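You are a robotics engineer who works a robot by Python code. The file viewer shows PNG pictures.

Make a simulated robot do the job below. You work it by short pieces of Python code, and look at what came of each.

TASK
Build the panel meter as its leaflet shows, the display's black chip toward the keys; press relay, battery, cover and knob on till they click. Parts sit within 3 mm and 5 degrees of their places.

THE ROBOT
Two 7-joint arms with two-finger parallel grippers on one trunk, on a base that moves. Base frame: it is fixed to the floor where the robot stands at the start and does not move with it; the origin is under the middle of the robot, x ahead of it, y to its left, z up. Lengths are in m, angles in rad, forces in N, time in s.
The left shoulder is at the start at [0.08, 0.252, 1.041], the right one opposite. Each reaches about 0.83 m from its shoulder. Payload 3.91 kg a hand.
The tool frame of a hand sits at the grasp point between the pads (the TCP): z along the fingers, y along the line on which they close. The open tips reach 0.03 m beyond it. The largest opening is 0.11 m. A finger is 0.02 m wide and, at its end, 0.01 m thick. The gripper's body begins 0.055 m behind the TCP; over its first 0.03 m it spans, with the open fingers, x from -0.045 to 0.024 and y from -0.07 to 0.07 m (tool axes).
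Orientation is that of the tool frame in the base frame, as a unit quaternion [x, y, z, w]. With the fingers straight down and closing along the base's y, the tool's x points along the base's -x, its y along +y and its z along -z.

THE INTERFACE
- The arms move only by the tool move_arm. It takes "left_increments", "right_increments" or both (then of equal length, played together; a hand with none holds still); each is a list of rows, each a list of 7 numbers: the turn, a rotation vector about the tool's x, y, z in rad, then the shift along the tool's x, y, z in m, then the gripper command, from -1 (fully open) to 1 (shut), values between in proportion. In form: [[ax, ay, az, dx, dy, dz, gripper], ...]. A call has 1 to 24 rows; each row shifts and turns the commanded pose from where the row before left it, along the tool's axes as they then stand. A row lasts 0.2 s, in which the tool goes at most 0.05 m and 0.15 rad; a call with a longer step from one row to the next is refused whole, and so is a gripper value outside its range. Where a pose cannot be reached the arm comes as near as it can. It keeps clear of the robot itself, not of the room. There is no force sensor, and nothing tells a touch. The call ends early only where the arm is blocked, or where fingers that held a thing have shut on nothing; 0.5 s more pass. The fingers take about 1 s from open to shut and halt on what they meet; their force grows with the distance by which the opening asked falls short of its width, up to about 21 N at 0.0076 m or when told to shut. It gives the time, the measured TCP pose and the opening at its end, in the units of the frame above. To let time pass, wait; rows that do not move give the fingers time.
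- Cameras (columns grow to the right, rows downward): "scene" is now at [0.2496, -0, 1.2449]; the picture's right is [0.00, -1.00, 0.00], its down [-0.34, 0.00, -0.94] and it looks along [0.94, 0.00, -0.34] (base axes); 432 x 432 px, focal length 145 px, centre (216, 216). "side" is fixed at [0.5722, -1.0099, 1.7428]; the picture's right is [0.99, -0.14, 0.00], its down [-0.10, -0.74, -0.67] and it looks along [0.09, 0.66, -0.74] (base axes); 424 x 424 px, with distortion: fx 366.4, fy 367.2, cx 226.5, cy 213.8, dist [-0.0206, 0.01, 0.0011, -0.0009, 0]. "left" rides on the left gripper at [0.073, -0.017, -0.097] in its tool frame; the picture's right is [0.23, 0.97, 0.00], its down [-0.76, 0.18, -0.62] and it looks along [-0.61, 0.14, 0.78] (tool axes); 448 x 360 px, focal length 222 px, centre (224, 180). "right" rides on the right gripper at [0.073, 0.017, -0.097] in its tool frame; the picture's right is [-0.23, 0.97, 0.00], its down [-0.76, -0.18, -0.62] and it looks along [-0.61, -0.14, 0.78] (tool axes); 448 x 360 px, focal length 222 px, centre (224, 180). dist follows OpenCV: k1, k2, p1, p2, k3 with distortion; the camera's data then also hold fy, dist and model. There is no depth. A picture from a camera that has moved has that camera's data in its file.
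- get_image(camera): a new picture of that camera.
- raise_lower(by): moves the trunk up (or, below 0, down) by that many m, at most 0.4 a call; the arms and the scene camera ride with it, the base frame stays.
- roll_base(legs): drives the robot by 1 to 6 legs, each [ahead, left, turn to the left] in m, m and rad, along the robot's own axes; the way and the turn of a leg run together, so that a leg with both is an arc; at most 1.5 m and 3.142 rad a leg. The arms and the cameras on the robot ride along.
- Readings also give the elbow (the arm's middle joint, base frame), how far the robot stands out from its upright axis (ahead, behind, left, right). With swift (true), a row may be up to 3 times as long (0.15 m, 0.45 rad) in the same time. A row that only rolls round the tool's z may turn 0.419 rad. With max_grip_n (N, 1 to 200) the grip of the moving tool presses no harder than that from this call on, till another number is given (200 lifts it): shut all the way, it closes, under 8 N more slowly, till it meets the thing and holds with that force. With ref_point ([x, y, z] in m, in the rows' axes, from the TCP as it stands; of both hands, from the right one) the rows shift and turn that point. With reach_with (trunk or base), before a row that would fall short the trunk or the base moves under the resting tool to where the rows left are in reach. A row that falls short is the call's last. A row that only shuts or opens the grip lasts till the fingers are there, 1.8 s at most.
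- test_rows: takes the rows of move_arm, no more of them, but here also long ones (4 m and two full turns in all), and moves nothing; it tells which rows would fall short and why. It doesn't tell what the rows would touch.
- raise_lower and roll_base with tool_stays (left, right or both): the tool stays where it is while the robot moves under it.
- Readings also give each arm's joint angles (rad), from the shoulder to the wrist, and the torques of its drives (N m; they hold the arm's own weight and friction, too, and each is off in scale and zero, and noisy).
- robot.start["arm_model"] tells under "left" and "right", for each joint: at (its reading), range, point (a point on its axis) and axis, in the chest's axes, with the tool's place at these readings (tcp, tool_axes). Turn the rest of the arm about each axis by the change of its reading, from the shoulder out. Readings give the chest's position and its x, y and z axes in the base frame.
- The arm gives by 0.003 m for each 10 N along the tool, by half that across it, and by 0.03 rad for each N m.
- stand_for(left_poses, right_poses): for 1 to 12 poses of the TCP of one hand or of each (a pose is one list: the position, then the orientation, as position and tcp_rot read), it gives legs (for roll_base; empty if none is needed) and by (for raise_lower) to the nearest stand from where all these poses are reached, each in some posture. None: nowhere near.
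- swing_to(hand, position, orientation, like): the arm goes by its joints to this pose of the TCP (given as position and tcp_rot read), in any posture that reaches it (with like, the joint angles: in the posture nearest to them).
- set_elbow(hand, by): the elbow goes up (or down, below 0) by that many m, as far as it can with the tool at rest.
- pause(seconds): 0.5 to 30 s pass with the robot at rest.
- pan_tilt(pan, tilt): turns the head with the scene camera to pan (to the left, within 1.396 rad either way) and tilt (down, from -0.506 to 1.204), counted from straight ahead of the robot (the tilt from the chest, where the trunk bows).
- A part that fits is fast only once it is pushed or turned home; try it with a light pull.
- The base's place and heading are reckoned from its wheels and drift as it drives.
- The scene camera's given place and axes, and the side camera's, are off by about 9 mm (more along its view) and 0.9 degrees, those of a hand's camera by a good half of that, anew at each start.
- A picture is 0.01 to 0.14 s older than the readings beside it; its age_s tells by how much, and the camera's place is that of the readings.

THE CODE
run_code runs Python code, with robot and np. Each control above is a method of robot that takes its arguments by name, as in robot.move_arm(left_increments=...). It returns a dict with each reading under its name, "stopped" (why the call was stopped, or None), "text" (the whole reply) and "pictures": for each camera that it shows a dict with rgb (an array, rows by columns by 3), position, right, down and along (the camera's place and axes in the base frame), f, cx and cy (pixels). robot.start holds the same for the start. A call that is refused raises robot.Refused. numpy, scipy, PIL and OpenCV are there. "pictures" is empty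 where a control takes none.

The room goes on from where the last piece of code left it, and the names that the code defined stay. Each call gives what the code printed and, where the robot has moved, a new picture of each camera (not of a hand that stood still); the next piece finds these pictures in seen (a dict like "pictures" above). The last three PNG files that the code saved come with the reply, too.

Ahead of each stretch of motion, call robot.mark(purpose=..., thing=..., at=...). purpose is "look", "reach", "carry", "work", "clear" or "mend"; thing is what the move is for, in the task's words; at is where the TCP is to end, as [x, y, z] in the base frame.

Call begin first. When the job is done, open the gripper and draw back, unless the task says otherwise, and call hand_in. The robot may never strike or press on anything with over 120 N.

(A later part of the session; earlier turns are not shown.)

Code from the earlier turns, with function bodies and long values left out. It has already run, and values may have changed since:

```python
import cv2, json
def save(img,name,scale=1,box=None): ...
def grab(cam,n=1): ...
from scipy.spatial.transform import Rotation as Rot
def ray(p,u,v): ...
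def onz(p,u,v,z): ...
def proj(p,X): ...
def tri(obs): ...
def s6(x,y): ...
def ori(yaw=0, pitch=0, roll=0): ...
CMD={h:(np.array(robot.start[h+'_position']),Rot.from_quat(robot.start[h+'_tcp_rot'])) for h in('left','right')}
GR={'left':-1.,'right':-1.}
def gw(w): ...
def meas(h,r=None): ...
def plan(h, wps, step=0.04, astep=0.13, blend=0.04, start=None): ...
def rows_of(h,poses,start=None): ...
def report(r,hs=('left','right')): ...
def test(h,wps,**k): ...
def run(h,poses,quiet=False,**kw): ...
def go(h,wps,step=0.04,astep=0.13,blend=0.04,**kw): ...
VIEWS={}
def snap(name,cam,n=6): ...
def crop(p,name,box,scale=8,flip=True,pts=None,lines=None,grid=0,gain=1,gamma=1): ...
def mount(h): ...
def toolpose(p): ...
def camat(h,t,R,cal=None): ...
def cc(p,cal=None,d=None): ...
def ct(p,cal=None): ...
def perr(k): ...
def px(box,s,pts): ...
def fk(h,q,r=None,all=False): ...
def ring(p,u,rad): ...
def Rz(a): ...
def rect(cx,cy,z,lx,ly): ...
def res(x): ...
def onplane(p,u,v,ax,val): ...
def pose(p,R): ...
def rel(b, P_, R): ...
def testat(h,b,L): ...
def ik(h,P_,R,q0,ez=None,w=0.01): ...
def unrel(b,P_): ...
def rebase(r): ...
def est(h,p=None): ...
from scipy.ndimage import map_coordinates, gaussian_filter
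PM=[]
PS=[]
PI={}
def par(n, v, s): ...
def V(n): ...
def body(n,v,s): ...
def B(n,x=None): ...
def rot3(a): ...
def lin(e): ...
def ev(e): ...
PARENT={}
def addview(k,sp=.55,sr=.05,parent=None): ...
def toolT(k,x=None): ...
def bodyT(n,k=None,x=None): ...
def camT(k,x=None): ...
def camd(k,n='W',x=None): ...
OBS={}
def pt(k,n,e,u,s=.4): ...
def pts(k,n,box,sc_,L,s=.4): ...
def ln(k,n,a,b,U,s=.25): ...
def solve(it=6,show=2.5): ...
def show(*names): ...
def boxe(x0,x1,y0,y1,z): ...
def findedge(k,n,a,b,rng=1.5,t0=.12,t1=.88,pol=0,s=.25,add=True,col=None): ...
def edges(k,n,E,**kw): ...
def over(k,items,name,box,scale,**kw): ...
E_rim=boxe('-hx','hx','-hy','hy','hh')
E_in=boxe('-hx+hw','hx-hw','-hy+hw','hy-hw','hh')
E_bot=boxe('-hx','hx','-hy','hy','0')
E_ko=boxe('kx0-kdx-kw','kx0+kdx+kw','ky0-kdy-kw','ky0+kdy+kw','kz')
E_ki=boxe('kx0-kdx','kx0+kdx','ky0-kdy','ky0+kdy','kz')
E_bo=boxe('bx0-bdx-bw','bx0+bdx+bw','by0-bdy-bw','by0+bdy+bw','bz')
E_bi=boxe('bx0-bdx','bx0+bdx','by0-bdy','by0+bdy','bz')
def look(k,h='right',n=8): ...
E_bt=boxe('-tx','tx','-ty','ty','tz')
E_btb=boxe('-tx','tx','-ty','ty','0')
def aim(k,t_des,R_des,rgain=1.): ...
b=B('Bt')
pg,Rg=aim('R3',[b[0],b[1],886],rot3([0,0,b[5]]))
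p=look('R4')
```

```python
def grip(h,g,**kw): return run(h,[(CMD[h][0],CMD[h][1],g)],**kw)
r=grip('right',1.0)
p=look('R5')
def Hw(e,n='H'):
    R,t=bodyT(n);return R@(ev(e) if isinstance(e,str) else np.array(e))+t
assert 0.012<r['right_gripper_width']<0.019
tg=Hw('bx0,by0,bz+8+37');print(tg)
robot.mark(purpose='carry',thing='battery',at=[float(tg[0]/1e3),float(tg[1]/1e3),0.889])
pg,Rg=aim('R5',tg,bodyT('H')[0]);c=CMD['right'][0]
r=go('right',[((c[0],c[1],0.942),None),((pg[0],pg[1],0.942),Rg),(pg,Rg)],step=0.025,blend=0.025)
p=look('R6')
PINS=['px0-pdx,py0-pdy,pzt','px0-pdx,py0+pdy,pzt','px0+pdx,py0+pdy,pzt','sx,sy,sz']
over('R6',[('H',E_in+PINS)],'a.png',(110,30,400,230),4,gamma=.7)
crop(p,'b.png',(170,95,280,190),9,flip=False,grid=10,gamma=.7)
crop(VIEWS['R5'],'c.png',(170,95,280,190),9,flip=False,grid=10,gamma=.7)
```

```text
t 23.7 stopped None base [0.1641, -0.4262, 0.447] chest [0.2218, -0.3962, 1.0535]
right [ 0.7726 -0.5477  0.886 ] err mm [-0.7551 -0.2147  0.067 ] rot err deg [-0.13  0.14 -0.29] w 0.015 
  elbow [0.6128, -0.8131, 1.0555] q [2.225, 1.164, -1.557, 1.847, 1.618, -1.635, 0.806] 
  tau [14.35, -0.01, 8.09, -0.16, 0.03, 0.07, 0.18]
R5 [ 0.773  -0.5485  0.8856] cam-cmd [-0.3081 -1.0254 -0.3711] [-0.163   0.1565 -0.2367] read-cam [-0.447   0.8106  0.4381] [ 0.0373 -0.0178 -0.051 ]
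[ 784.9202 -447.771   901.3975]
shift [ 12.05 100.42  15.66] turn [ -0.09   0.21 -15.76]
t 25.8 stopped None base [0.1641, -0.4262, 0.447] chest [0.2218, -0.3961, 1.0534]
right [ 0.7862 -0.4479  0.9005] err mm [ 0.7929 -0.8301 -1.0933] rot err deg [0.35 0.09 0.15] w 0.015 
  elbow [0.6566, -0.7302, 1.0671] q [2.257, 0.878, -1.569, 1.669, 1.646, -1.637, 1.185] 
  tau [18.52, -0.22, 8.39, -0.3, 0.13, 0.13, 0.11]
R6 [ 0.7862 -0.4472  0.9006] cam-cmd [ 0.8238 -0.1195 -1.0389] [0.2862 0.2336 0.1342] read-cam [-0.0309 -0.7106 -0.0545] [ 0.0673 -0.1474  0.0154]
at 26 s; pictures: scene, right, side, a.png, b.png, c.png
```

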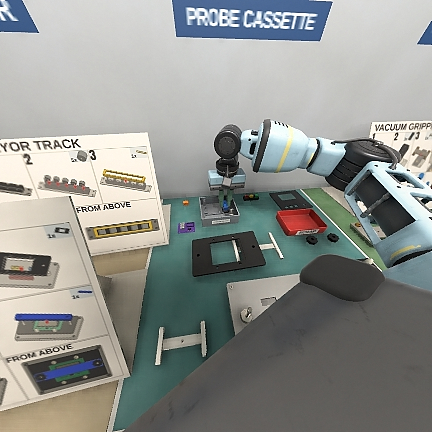

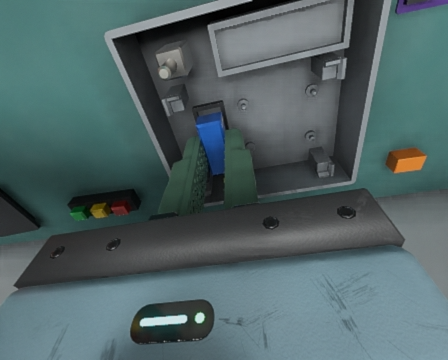

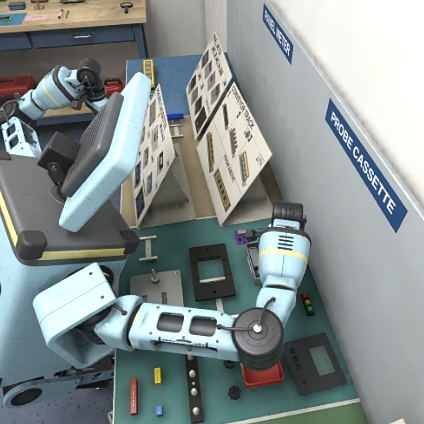

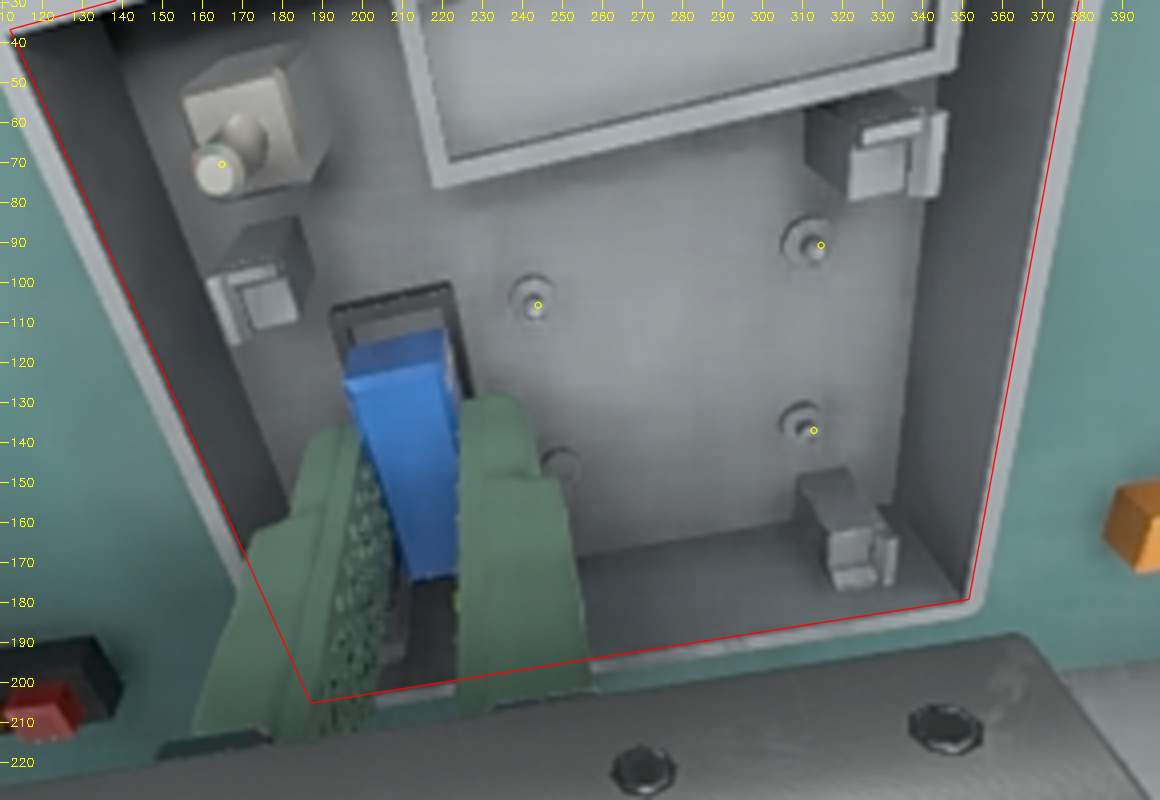

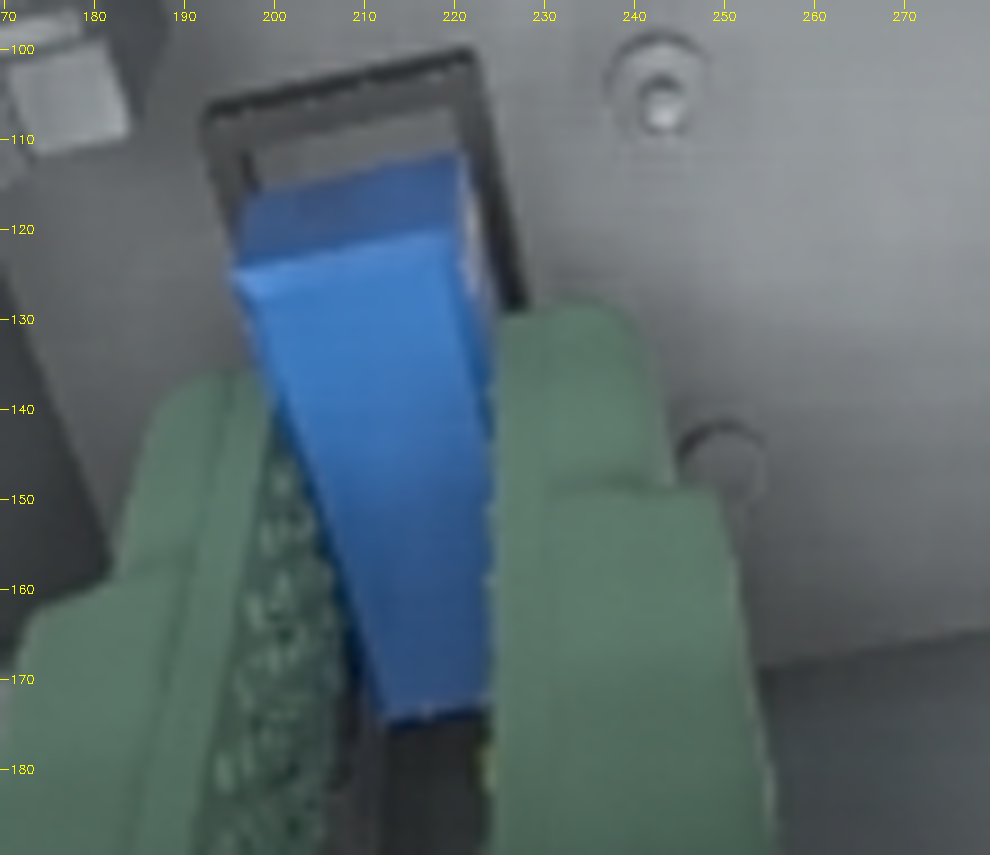

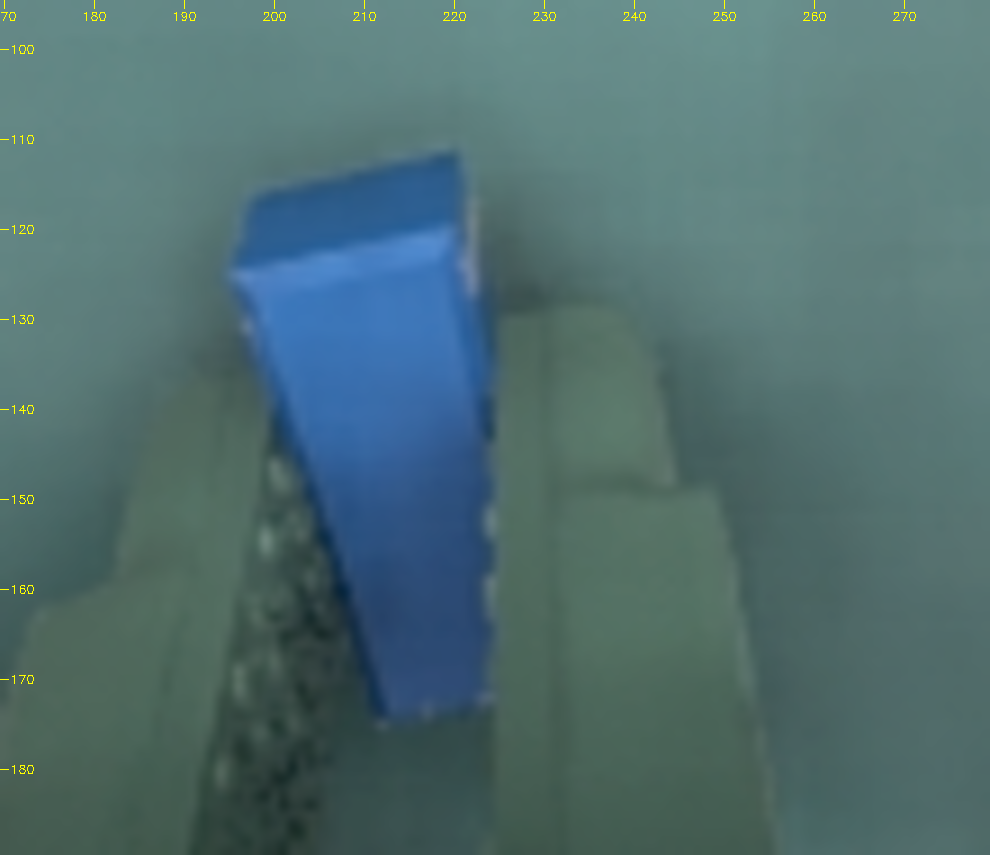

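```python
def blob(k,n,e,rad=2.2,s=.3,sign=1):
    q=camd(k,n);u=proj(q,ev(e))[0];im=np.asarray(q['rgb'],float).mean(2)*sign
    g=gaussian_filter(im,rad*.6)-gaussian_filter(im,rad*1.5)
    gx,gy=np.meshgrid(np.arange(-2.5,2.51,.05),np.arange(-2.5,2.51,.05));v=map_coordinates(g,[u[1]+gy,u[0]+gx],order=3);j=np.unravel_index(v.argmax(),v.shape)
    return u+[gx[j],gy[j]],np.array([gx[j],gy[j]])
pts('R6','H',(110,30),4,[('px0-pdx,py0-pdy,pzt',(534,310)),('px0-pdx,py0+pdy,pzt',(816,252)),('px0+pdx,py0+pdy,pzt',(808,434)),('sx,sy,sz',(216,176)),('px0-pdx,py0+pdy,pz',(809,244)),('px0+pdx,py0+pdy,pz',(803,425))],.4)
pts('R6','H',(170,95),9,[('px0-pdx,py0-pdy,pz',(660,88)),('px0+pdx,py0-pdy,pz',(724,469))],.4)
solve(3)
for it in range(2):
    edges('R6','H',[E_rim[0],E_in[0]],t1=.4);edges('R6','H',[E_rim[1],E_in[1]],t0=.25);edges('R6','H',[E_in[2]],t1=.5);edges('R6','H',[E_rim[3],E_in[3]],t0=.4)
    edges('R6','H',E_ko[1:]+E_ki[2:3]+[E_bi[0]],rng=1.2);edges('R6','H',E_ko[:1],t1=.5,rng=1.2)
    edges('R6','H',[E_bo[3]],t0=.8,t1=.97,rng=1.2)
    solve(3)
PARENT['BtH']='T'
R,t=toolT('R5');Rb,tb=bodyT('Bt');print(R.T@(tb-t),np.degrees(Rot.from_matrix(R.T@Rb).as_rotvec()))
o=R.T@(tb-t);a=np.degrees(Rot.from_matrix(R.T@Rb).as_rotvec())
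body('BtH',[o[0],0,o[2],0,a[1],0],[1,.15,.7,.2,.1,.2])
pts('R6','BtH',(170,95),9,[('-tx,-ty,0',(247,194)),('-tx,ty,0',(462,149))],.3)
edges('R6','BtH',[E_btb[0]],col=[-1,0,1]);edges('R5','BtH',[E_btb[0]],col=[-1,0,1])
solve();show('calright H BtH vR6 tx ty tz');show('hx hy hh hw hf px0 py0 pdx pdy pz pzt bx0 by0 bdx bdy bw bz kx0 ky0 kdx kdy kw kz sx sy sz')
def relpose(k,n,m='H'):
    R,t=bodyT(n,k);Rh,th=bodyT(m,k);return Rh.T@(t-th),np.degrees(Rot.from_matrix(Rh.T@R).as_rotvec())
print(relpose('R6','BtH'))
over('R6',[('H',E_bi+E_bo),('BtH',E_btb[:1]+E_bt)],'a.png',(170,90,260,190),10,gamma=.7)
crop(p,'b.png',(295,40,365,190),7,flip=False,grid=10,gamma=.8)
crop(p,'c.png',(145,35,235,125),11,flip=False,grid=10,gamma=.8)
```

```text
rms 0.56 366
R6 H [(90.0, -0.7, 0.1), (152.0, -0.9, 0.0)]
R6 H [(65.0, -0.2, 0.0), (103.0, -0.4, 0.1)]
R6 H [(51.0, -0.1, 0.1)]
R6 H [(62.0, -0.1, 0.0), (111.0, -0.1, 0.0)]
R6 H [(111.0, -0.1, -0.2), (103.0, 0.4, 0.1), (74.0, 0.1, 0.0), (97.0, 0.1, 0.0), (28.0, -0.3, -0.1)]
R6 H [(120.0, -0.6, 0.0)]
R6 H [(32.0, -0.3, 0.0)]
rms 0.56 394
R6 H [(90.0, 0.0, 0.1), (151.0, -0.1, 0.0)]
R6 H [(65.0, 0.0, 0.0), (103.0, -0.1, 0.0)]
R6 H [(51.0, 0.0, 0.0)]
R6 H [(62.0, 0.0, 0.0), (111.0, 0.1, 0.0)]
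R6 H [(110.0, 0.0, -0.2), (103.0, 0.0, 0.1), (74.0, 0.0, 0.0), (97.0, 0.0, 0.0), (27.0, 0.0, -0.1)]
R6 H [(119.0, 0.0, 0.0)]
R6 H [(32.0, -0.2, 0.0)]
rms 0.56 394
[  0.1752   1.6931 -36.9346] [-0.0555  0.2229  0.248 ]
R6 BtH [(20.0, -0.5, 0.1)]
R5 BtH [(19.0, -0.4, 0.0)]
rms 0.56 402
calright [ 0.79  5.68 -7.5   0.37  0.09 -0.48] +- [0.38 0.32 0.64 0.08 0.08 0.1 ]
H [ 767.91 -420.08  849.      0.     -0.      2.62] +- [0.53 0.39 0.97 0.02 0.02 0.11]
BtH [ -0.19  -0.06 -36.62   0.01   0.23  -0.  ] +- [0.39 0.13 0.63 0.2  0.1  0.19]
vR6 [-0.37  0.4  -0.14 -0.   -0.    0.01] +- [0.34 0.35 0.34 0.05 0.05 0.04]
tx=20.07(0.26) ty=7.99(0.12) tz=13.04(0.64)
hx=58.83(0.22) hy=62.85(0.22) hh=35.78(0.73) hw=3.21(0.05) hf=2.51(0.72) px0=15.72(0.19) py0=17.95(0.14) pdx=16.83(0.10) pdy=22.89(0.11) pz=5.44(0.75) pzt=9.21(0.76) bx0=16.02(0.19) by0=-28.74(0.14) bdx=20.18(0.13) bdy=8.26(0.15) bw=2.84(0.14) bz=7.27(0.72) kx0=-38.90(0.16) ky0=17.94(0.11) kdx=9.25(0.08) kdy=31.16(0.15) kw=2.84(0.09) kz=25.75(0.75) sx=-38.96(0.20) sy=-37.80(0.19) sz=48.42(0.78)
(array([ 16.5012, -27.5906,  14.7717]), array([0.4144, 0.2103, 0.4746]))
at 26 s; pictures: a.png, b.png, c.png
```

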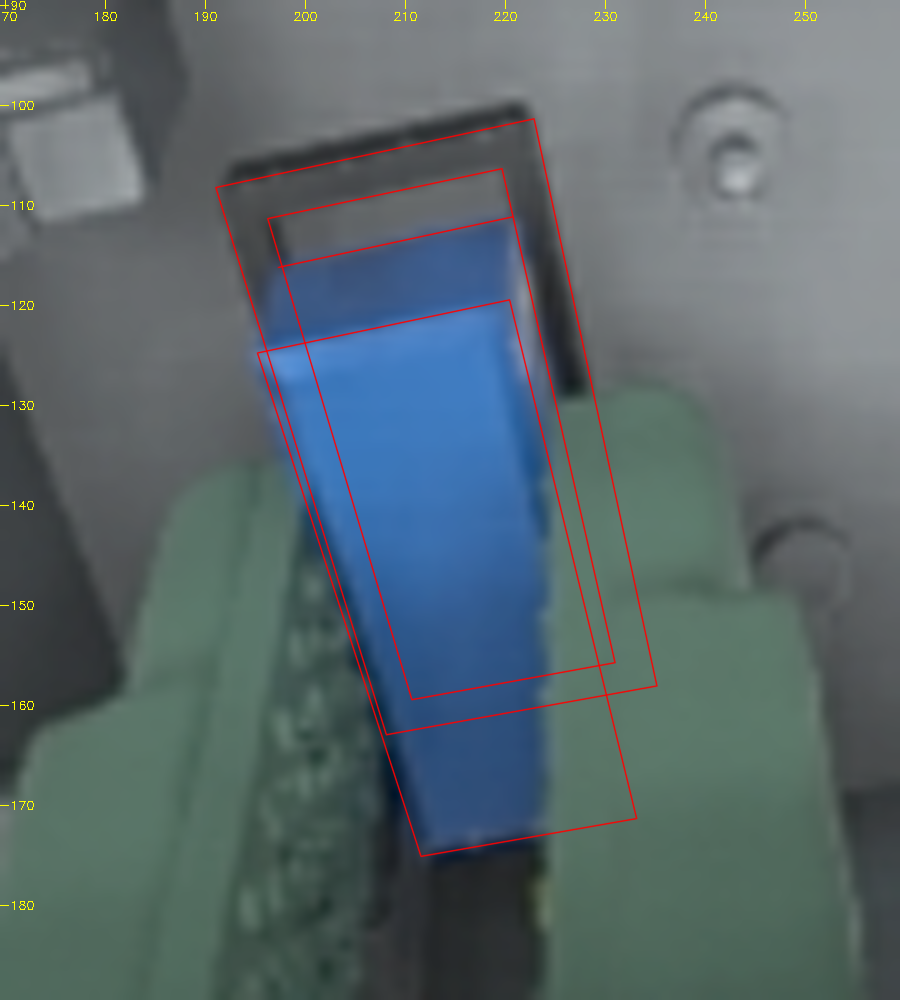

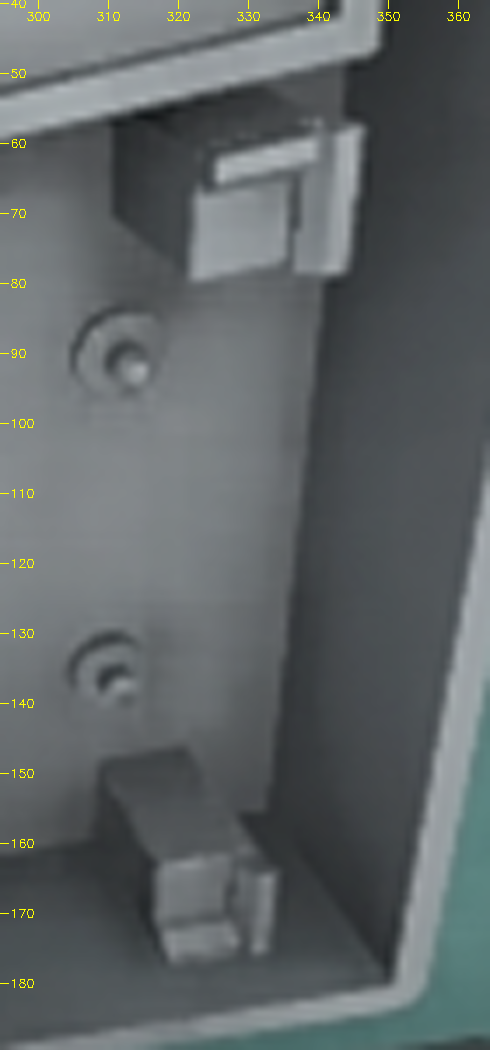

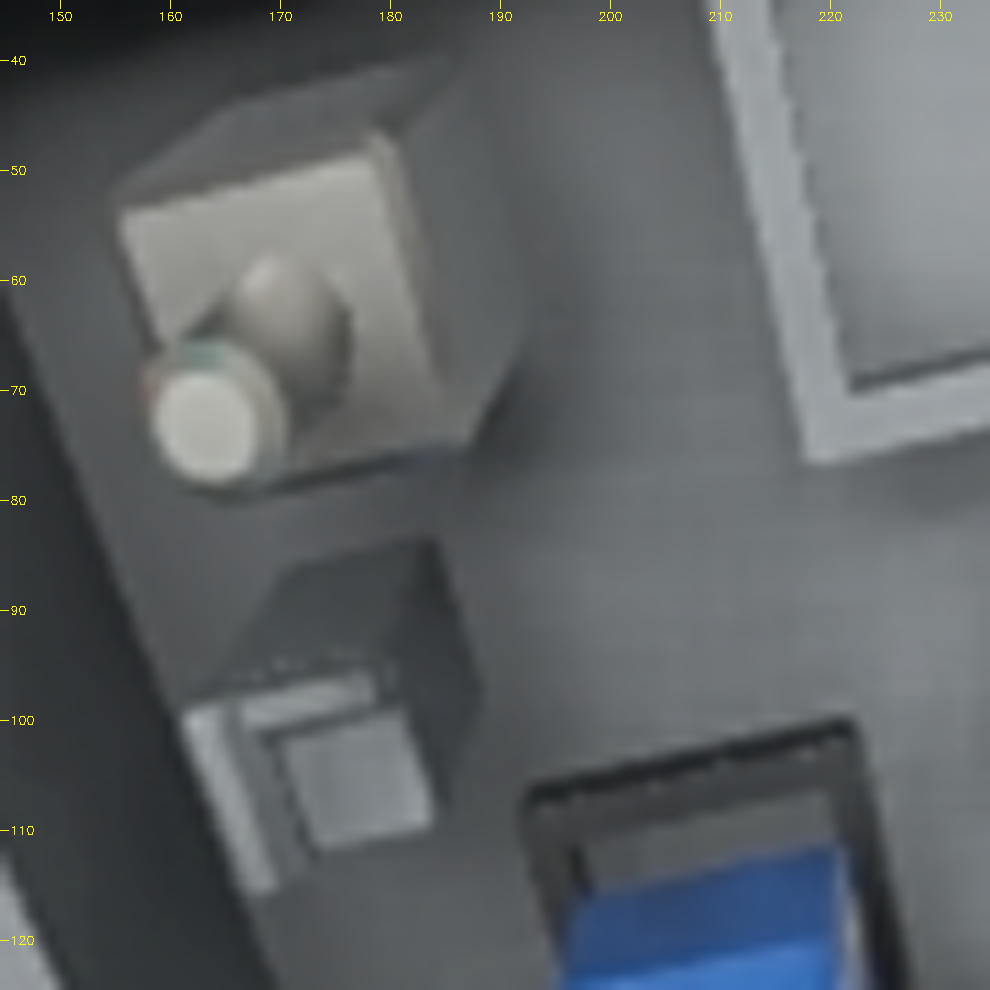

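```python
def place(k,n,tgt,rot=(0,0,0),m='H'):
    Rh,th=bodyT(m,k);Ro=Rh@rot3(rot);to=Rh@(ev(tgt) if isinstance(tgt,str) else np.array(tgt,float))+th
    Rb,tb=bodyT(n);Rt=Ro@Rb.T
    return aim(k,to-Rt@tb,Rt)
def boxpts(x0,x1,y0,y1,z0,z1): return np.array([[a,b,c] for a in(x0,x1) for b in(y0,y1) for c in(z0,z1)],float)
def occmask(k,held=()):
    m=np.zeros((360,448),np.uint8);w=VIEWS[k]['w']*500
    Bx=[('T',boxpts(-24,24,-75,75,54,62)),('T',boxpts(-24,24,-60,60,54,90))]
    for s in(1,-1):Bx+=[('T',boxpts(-10,10,s*w,s*(w+11.5),-30,-5)),('T',boxpts(-10,10,s*w,s*(w+17),-10,55))]
    for n,X in Bx+list(held):
        cv2.fillConvexPoly(m,cv2.convexHull(np.round(proj(camd(k,n),X)).astype(np.int32)),1)
    m[250:]=1;m[:1]=1;m[:,:1]=1;m[:,-1:]=1
    return cv2.dilate(m,np.ones((7,7),np.uint8))
def track(k,n,EP,held=(),rngs=(3,1.2),s=.25,verbose=True,minlen=10):
    for rng in rngs:
        m=occmask(k,held);q=camd(k,n);out=[]
        for (a,b),pol in EP:
            u=proj(q,[ev(a),ev(b)]);ts=np.linspace(.05,.95,181);U=np.round(u[0]+ts[:,None]*(u[1]-u[0])).astype(int)
            ok=(U[:,0]>=0)&(U[:,0]<448)&(U[:,1]>=0)&(U[:,1]<360);ok[ok]=m[U[ok,1],U[ok,0]]==0
            d=np.diff(np.r_[0,ok.astype(int),0]);s0,s1=np.nonzero(d==1)[0],np.nonzero(d==-1)[0]-1
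            if len(s0)==0:out.append('-');continue
            j=(s1-s0).argmax();t0,t1=ts[s0[j]],ts[s1[j]]
            if (t1-t0)*np.linalg.norm(u[1]-u[0])<minlen:out.append('-');continue
            kw=dict(pol=pol) if np.isscalar(pol) else dict(col=pol)
            z=findedge(k,n,a,b,rng=rng,t0=t0,t1=t1,s=s,**kw);out.append(z and '%d/%.1f'%z[:2])
        if verbose:print(k,n,out)
        solve(3)
def P_(E,pol):return [(e,pol) for e in E]
# polarity: +1 where the inside of the outline is the brighter side
HT=P_(E_rim[:2]+E_rim[3:],1)+P_(E_in,-1)+P_(E_ko,1)
pg,Rg=place('R6','BtH','bx0,by0,bz+1.5')
r=go('right',[(pg,Rg)],step=0.004)
p=look('R7');heldB=[('BtH',boxpts(-20,20,-8,8,0,13))]
track('R7','H',HT,heldB);print(relpose('R7','BtH'),ev('bx0,by0,bz'))
over('R7',[('H',E_bi[:1]+E_bo[:1])],'a.png',(180,95,240,145),16,gamma=.7)
```

```text
shift [-0.57 -0.92 -6.  ] turn [-0.4  -0.23 -0.47]
t 26.4 stopped None base [0.1641, -0.4262, 0.447] chest [0.2219, -0.3963, 1.0534]
right [ 0.7849 -0.4482  0.895 ] err mm [ 0.0667 -0.2133 -0.5936] rot err deg [ 0.2  -0.16  0.05] w 0.015 
  elbow [0.6585, -0.7294, 1.0641] q [2.25, 0.88, -1.574, 1.682, 1.628, -1.632, 1.204] 
  tau [17.69, -1.15, 8.38, -0.09, 0.02, 0.14, 0.17]
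R7 [ 0.7845 -0.4473  0.895 ] cam-cmd [-0.3504  0.6488 -0.638 ] [ 0.1224 -0.0564  0.0767] read-cam [ 0.4171 -0.8621  0.0444] [ 0.0747 -0.1013 -0.025 ]
R7 H ['82/0.1', '61/-1.3', '63/0.9', '147/0.1', '101/-1.5', '-', '109/1.0', '116/0.3', '111/-1.5', '93/-0.2', '76/1.2']
rms 0.55 422
R7 H ['82/0.0', '61/0.0', '63/0.0', '147/0.0', '102/-0.1', '-', '109/0.0', '115/0.1', '110/0.0', '93/0.0', '75/0.0']
rms 0.55 422
(array([ 15.4947, -29.1174,   9.2803]), array([-0.1788, -0.2621, -0.0783])) [ 16.031  -28.7601   7.2663]
at 26 s; pictures: scene, right, side, a.png
```

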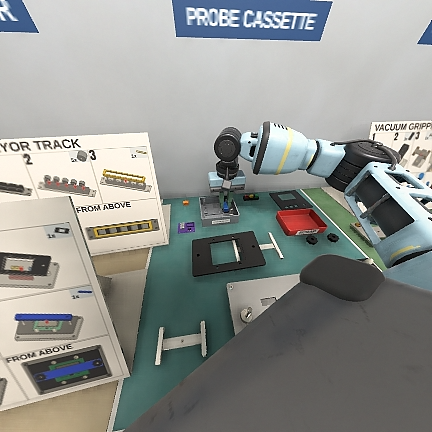

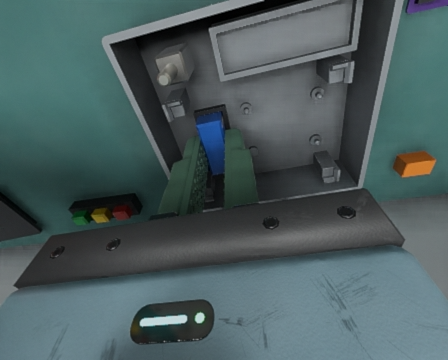

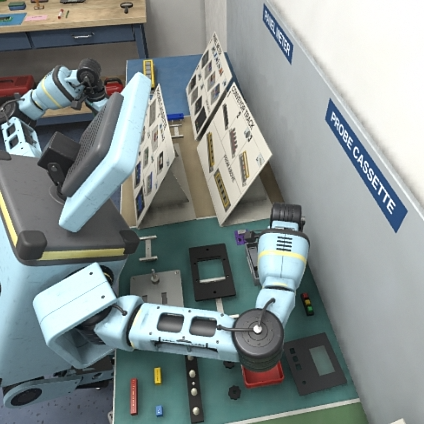

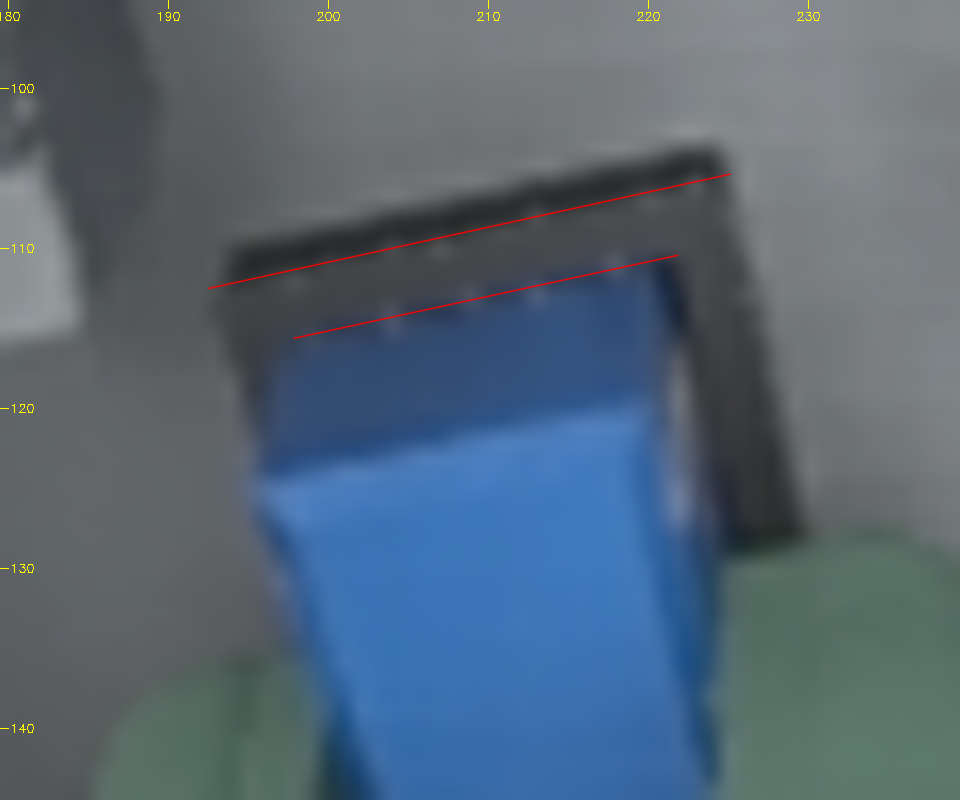

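```python
pg,Rg=place('R7','BtH','bx0,by0,hf');c=CMD['right'][0]
r=run('right',[(np.r_[pg[:2],c[2]-.001],Rg,1.),(np.r_[pg[:2],c[2]-.0025],Rg,1.),(np.r_[pg[:2],c[2]-.0045],Rg,1.),(pg,Rg,1.)])
p=look('R8')
track('R8','H',HT,heldB,verbose=False);print(relpose('R8','BtH'),ev('bx0,by0,hf'));show('vR8')
over('R8',[('H',E_bi[:1]+E_bo[:1]),('BtH',E_bt[:1])],'a.png',(180,100,240,150),16,gamma=.7)
```

```text
shift [ 0.69  0.28 -6.77] turn [0.17 0.27 0.08]
t 27.5 stopped None base [0.1641, -0.4262, 0.447] chest [0.2215, -0.3963, 1.0534]
right [ 0.7843 -0.4481  0.8902] err mm [-1.2253 -0.3884  1.3804] rot err deg [ 0.14 -0.08  0.09] w 0.015 
  elbow [0.6613, -0.7257, 1.0627] q [2.239, 0.878, -1.574, 1.676, 1.628, -1.627, 1.199] 
  tau [17.01, -0.08, 7.57, -0.43, -0.02, 0.4, 0.18]
R8 [ 0.7855 -0.4472  0.8903] cam-cmd [-0.07    0.5014  1.4509] [ 0.0489 -0.1239  0.0529] read-cam [-1.1553 -0.8898 -0.0705] [0.0884 0.0426 0.0342]
rms 0.54 442
rms 0.54 442
(array([ 15.8972, -28.7616,   4.8942]), array([-0.0686, -0.0185, -0.0543])) [ 16.0382 -28.7741   2.4999]
vR8 [ 0.15 -0.18  0.14 -0.    0.01 -0.02] +- [0.25 0.26 0.27 0.05 0.05 0.04]
at 28 s; pictures: scene, right, side, a.png
```

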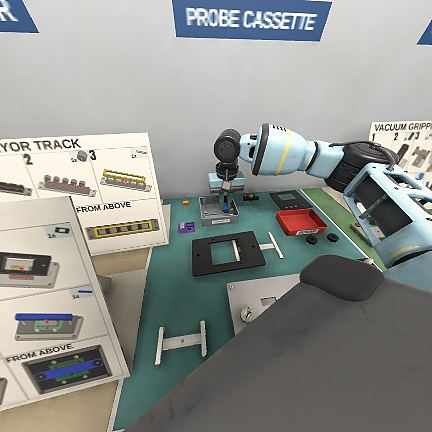

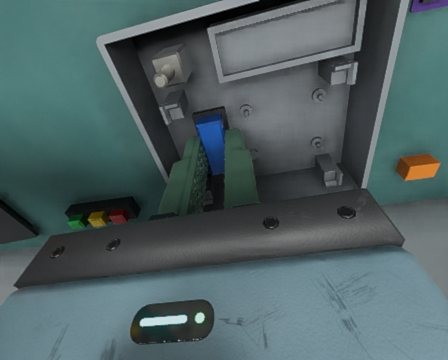

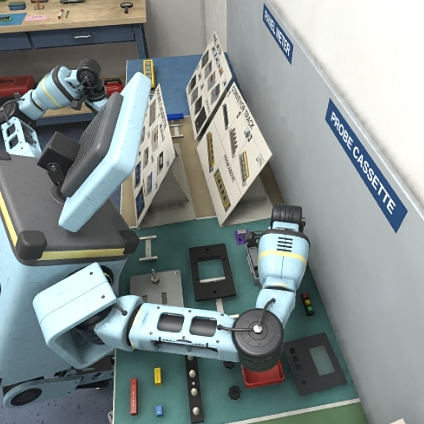

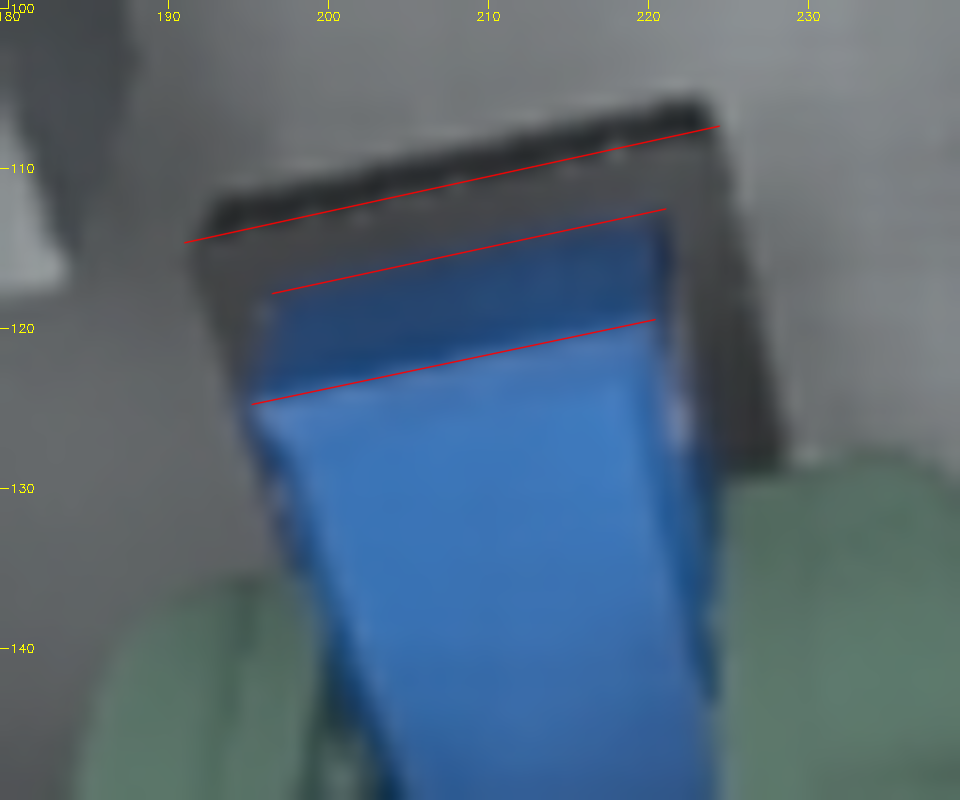

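```python
def dz(h,L,g=None,**kw):
    c,R=CMD[h];g=GR[h] if g is None else g
    return run(h,[(c+[0,0,d/1e3],R,g) for d in L],**kw)
robot.mark(purpose='work',thing='battery',at=[0.785,-0.448,0.888])
r=dz('right',[-1.5,-3,-4.5,-5.5])
p=look('R9')
track('R9','H',HT,heldB,verbose=False);print(relpose('R9','BtH'),ev('bx0,by0,hf'));show('vR9')
over('R9',[('H',E_bi[:1]+E_bo[:1]),('BtH',E_bt[:1]+E_bt[2:3])],'a.png',(180,100,250,180),12,gamma=.7)
```

```text
t 28.6 stopped None base [0.1641, -0.4262, 0.447] chest [0.2194, -0.3952, 1.0521]
right [ 0.7842 -0.4481  0.8901] err mm [-1.3253 -0.3884  6.7804] rot err deg [ 0.25 -0.19  0.09] w 0.015 
  elbow [0.6598, -0.7284, 1.0604] q [2.238, 0.878, -1.573, 1.674, 1.627, -1.625, 1.197] 
  tau [11.11, -1.27, 4.39, -0.06, 0.06, 0.64, 0.16]
R9 [ 0.7854 -0.4472  0.8901] cam-cmd [-0.1516  0.4952  6.8285] [ 0.1149 -0.1961  0.0394] read-cam [-1.1737 -0.8836 -0.0481] [0.1395 0.0028 0.0481]
rms 0.53 462
rms 0.53 462
(array([ 15.8761, -28.7755,   4.8316]), array([ 0.0079, -0.1041, -0.077 ])) [ 16.0412 -28.784    2.4953]
vR9 [ 0.14 -0.2   0.14 -0.    0.01 -0.02] +- [0.23 0.24 0.24 0.05 0.05 0.04]
at 29 s; pictures: scene, side, a.png
```

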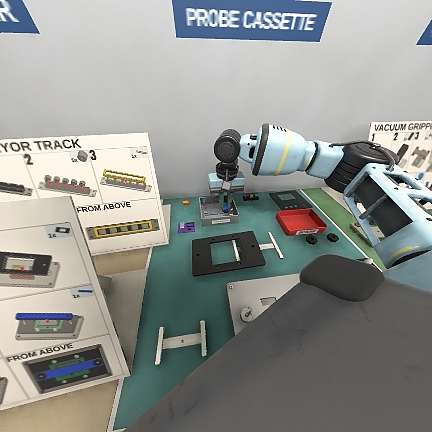

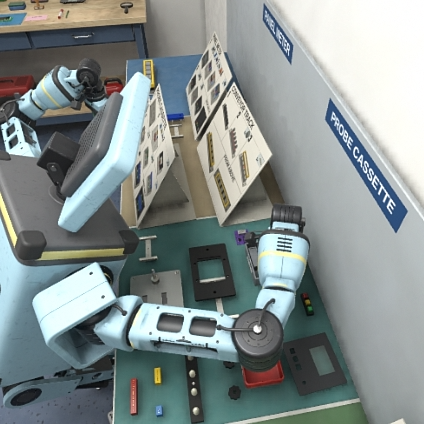

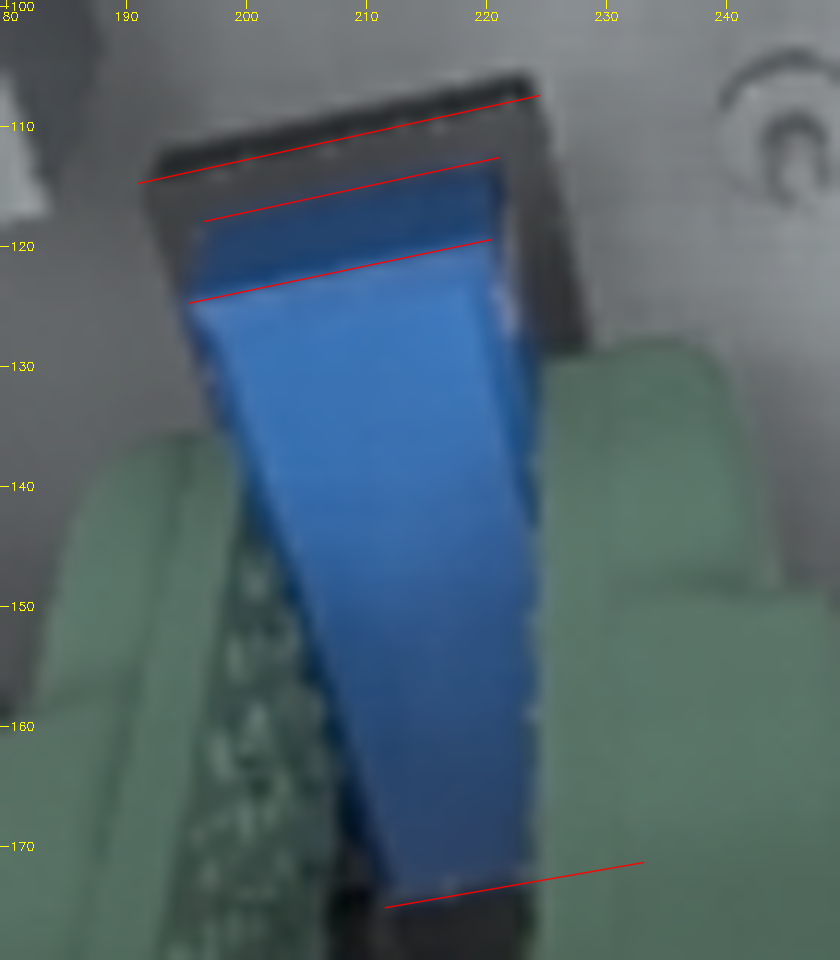

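```python
r=dz('right',[-2,-4,-6])
p=look('R10')
track('R10','H',HT,heldB,verbose=False);print(relpose('R10','BtH'),ev('bx0,by0,hf'));show('vR10')
over('R10',[('H',E_bi[:1]+E_bo[:1]),('BtH',E_bt[:1]+E_bt[2:3])],'a.png',(180,100,250,180),12,gamma=.7)
```

```text
t 29.4 stopped None base [0.1641, -0.4262, 0.447] chest [0.2199, -0.3962, 1.0537]
right [ 0.7842 -0.4481  0.89  ] err mm [-1.3253 -0.3884 12.6804] rot err deg [ 0.25 -0.19  0.09] w 0.015 
  elbow [0.6587, -0.7308, 1.0606] q [2.234, 0.878, -1.571, 1.674, 1.623, -1.623, 1.197] 
  tau [6.89, -1.27, 2.01, 0.67, 0.14, 0.94, 0.19]
R10 [ 0.7849 -0.4484  0.8899] cam-cmd [-0.6079 -0.6984 12.5754] [ 0.0928 -0.2283 -0.0042] read-cam [-0.7174  0.31    0.105 ] [0.1614 0.0349 0.0918]
rms 0.52 482
rms 0.52 482
(array([ 15.8652, -28.7417,   4.7342]), array([-0.0023, -0.1451, -0.0913])) [ 16.0377 -28.7729   2.4965]
vR10 [ 0.3   0.47  0.26  0.01 -0.01 -0.  ] +- [0.21 0.22 0.23 0.05 0.05 0.04]
at 29 s; pictures: scene, side, a.png
```

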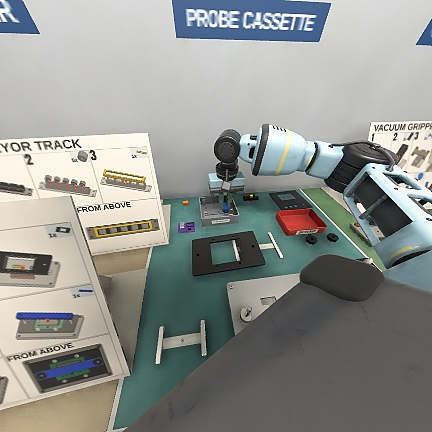

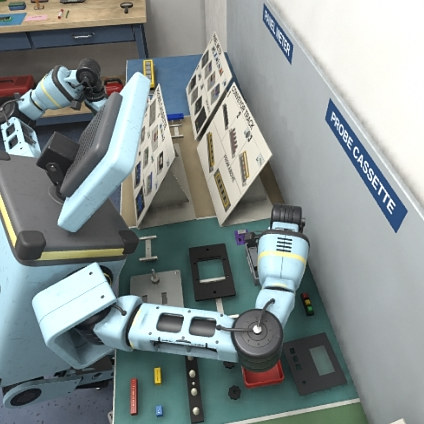

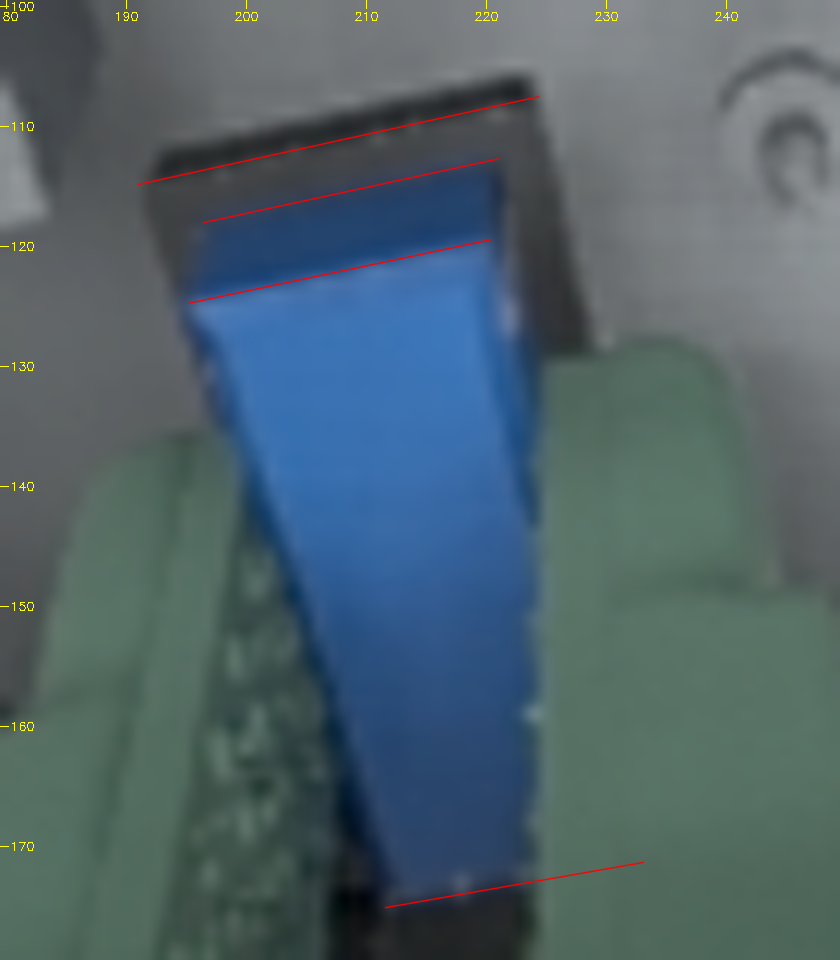

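```python
for k in('R4','R5'):track(k,'H',[(E_rim[0],1),(E_rim[3],1),(E_in[0],-1),(E_in[3],-1),(E_ko[3],1),(E_ko[0],1)],verbose=True)
E_fl=boxe('-hx+hw','hx-hw','-hy+hw','hy-hw','hf')
edges('R3','H',[E_fl[1]],t0=.45,t1=.85,rng=2.5);edges('R3','H',[E_fl[2]],t0=.5,t1=.8,rng=2.5)
edges('R6','H',[E_fl[1]],t0=.45,t1=.85,rng=2.5);edges('R6','H',[E_fl[2]],t0=.25,t1=.55,rng=2.5);edges('R6','H',[E_fl[3]],t0=.3,t1=.85,rng=2.5)
for k in('R3','R4','R5'):edges(k,'H',[E_bot[3]],t0=.3,t1=.9,rng=2.5,col=[1,-1,0]);edges(k,'H',[E_bot[0]],t0=.08,t1=.25,rng=2.5,col=[1,-.5,0])
solve();show('H Bt BtH hf bz pz hh tz');print(toolT('R5')[1],toolT('R4')[1],toolT('R10')[1])
over('R4',[('H',E_bot[3:]+E_bot[:1]+E_fl[1:3])],'a.png',(300,40,448,240),5,gamma=.7)
over('R3',[('H',boxe('bx0-bdx','bx0+bdx','by0-bdy','by0+bdy','hf')[1:3]+E_bi[1:3])],'b.png',(300,115,375,185),14,gamma=.7)
```

```text
R4 H ['69/-1.0', '99/-0.5', '129/-1.0', '118/-0.4', '90/-0.6', '-']
rms 0.52 492
R4 H ['69/0.0', '100/-0.1', '129/0.0', '118/0.1', '91/0.0', '-']
rms 0.52 492
R5 H ['66/1.0', '101/-2.1', '132/0.8', '120/-2.0', '98/-2.2', '-']
rms 0.52 502
R5 H ['65/0.0', '101/-0.1', '132/0.0', '120/0.1', '94/0.0', '-']
rms 0.52 502
R3 H [(40.0, -0.6, 0.0)]
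R3 H [(38.0, -0.3, 0.1)]
R6 H [None]
R6 H [(23.0, -0.4, 0.0)]
R6 H [(45.0, -0.3, -0.2)]
R3 H [(6.0, -0.4, 0.0)]
R3 H [(7.0, -0.2, -0.1)]
R4 H [(6.0, -0.5, 0.0)]
R4 H [(6.0, 0.0, -0.1)]
R5 H [(6.0, -0.7, -0.1)]
R5 H [(6.0, 0.3, -0.8)]
rms 0.57 522
  big ('R5', 'H') -hx,-hy,0|-hx,hy,0 [ 5.2 -1.2]
H [ 767.93 -419.93  847.87    0.     -0.      2.64] +- [0.41 0.27 0.66 0.02 0.02 0.09]
Bt [ 772.7  -546.51  848.58   -0.      0.     18.78] +- [0.49 0.35 0.71 0.05 0.05 0.61]
BtH [ -0.18  -0.06 -36.62   0.01   0.23   0.  ] +- [0.39 0.13 0.63 0.2  0.1  0.19]
hf=3.68(0.27) bz=8.01(0.31) pz=6.05(0.35) hh=36.56(0.23) tz=13.00(0.64)
[ 772.4576 -547.4583  886.0066] [ 772.54   -547.5747  885.8314] [ 784.9642 -447.8686  890.1524]
at 29 s; pictures: a.png, b.png
```

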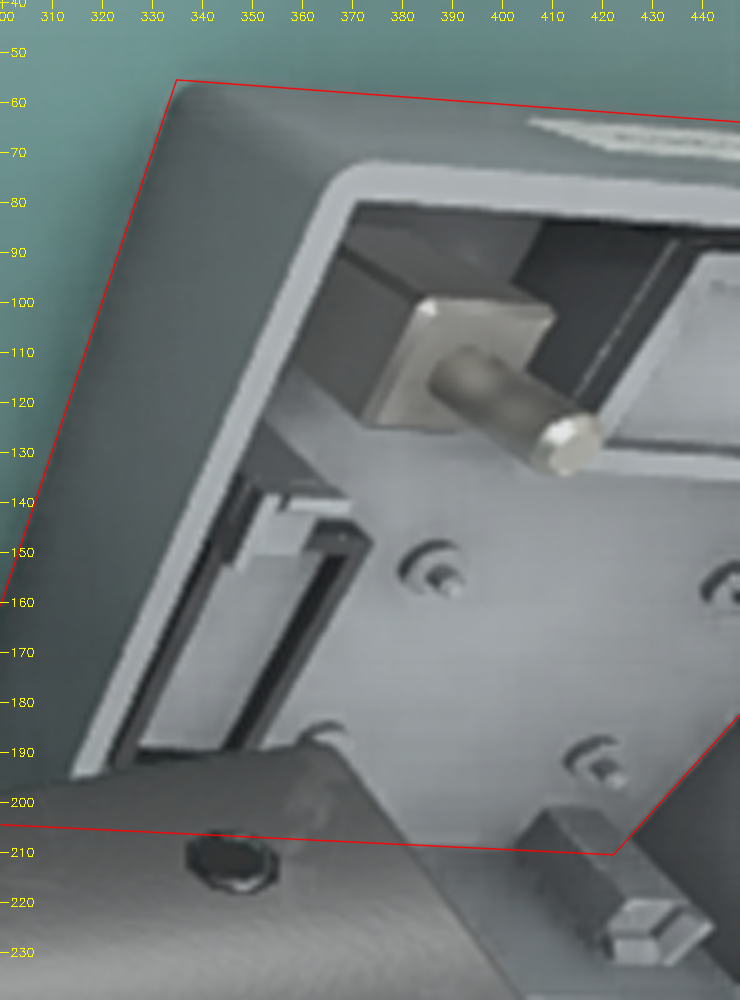

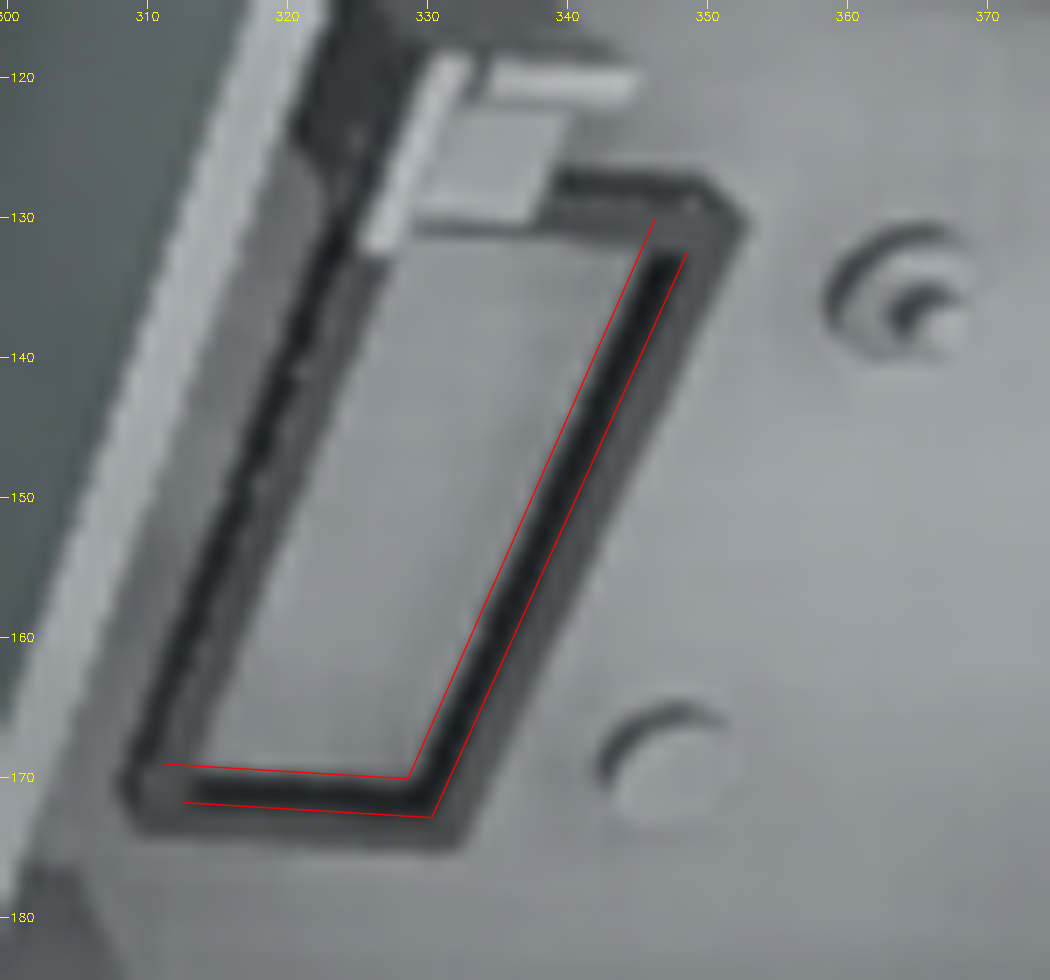

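```python
OBS[('R5','H')].pop('-hx,-hy,0|-hx,hy,0')
def setprior(n,m,s):i=PI[n];PM[i]=m;PS[i]=s
setprior('Bt_z',847.9,.5);setprior('BtH_z',-38.1,.4)
r=dz('right',[6,12,14,16])
p=look('R11')
body('H11',B('H'),[3,3,3,3,3,3])
track('R11','H11',HT,heldB,verbose=True);show('H H11');print(relpose('R11','BtH','H11'),relpose('R10','BtH'))
over('R11',[('H11',E_bi[:1]+E_bo[:1]),('BtH',E_bt[:1]+E_bt[2:3])],'a.png',(180,100,250,180),12,gamma=.7)
```

```text
t 30.5 stopped None base [0.1641, -0.4262, 0.447] chest [0.2208, -0.3953, 1.0523]
right [ 0.7851 -0.4484  0.8921] err mm [-0.4253 -0.6884 -1.2196] rot err deg [-0.1   0.14  0.09] w 0.015 
  elbow [0.6593, -0.7278, 1.0585] q [2.238, 0.876, -1.564, 1.672, 1.628, -1.639, 1.199] 
  tau [19.31, -0.79, 8.67, -0.67, 0.13, 0.06, 0.15]
R11 [ 0.7859 -0.4484  0.8922] cam-cmd [ 0.3606 -0.7342 -1.0882] [0.     0.1481 0.0119] read-cam [-0.7858  0.0458 -0.1314] [-0.0967 -0.0055  0.0746]
R11 H11 ['85/1.6', '63/-1.3', None, '146/1.7', '100/-1.3', '-', None, '114/1.7', '107/-1.1', '91/-2.2', '76/-1.5']
rms 0.52 536
R11 H11 ['85/-0.1', '63/0.1', '60/-0.2', '146/0.0', '100/0.0', '-', '106/-0.2', '114/0.0', '107/0.0', '91/0.0', '75/0.0']
rms 0.52 540
H [ 768.04 -419.86  847.5     0.     -0.      2.63] +- [0.39 0.27 0.59 0.02 0.02 0.09]
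H11 [ 768.33 -420.51  849.51   -0.25    0.39    2.61] +- [0.63 0.57 0.78 0.25 0.13 0.11]
(array([ 16.1599, -28.8926,   4.6974]), array([ 0.1042, -0.1609,  0.0008])) (array([ 16.1297, -28.8594,   4.7424]), array([-0.0017, -0.1443, -0.0376]))
at 31 s; pictures: scene, side, a.png
```

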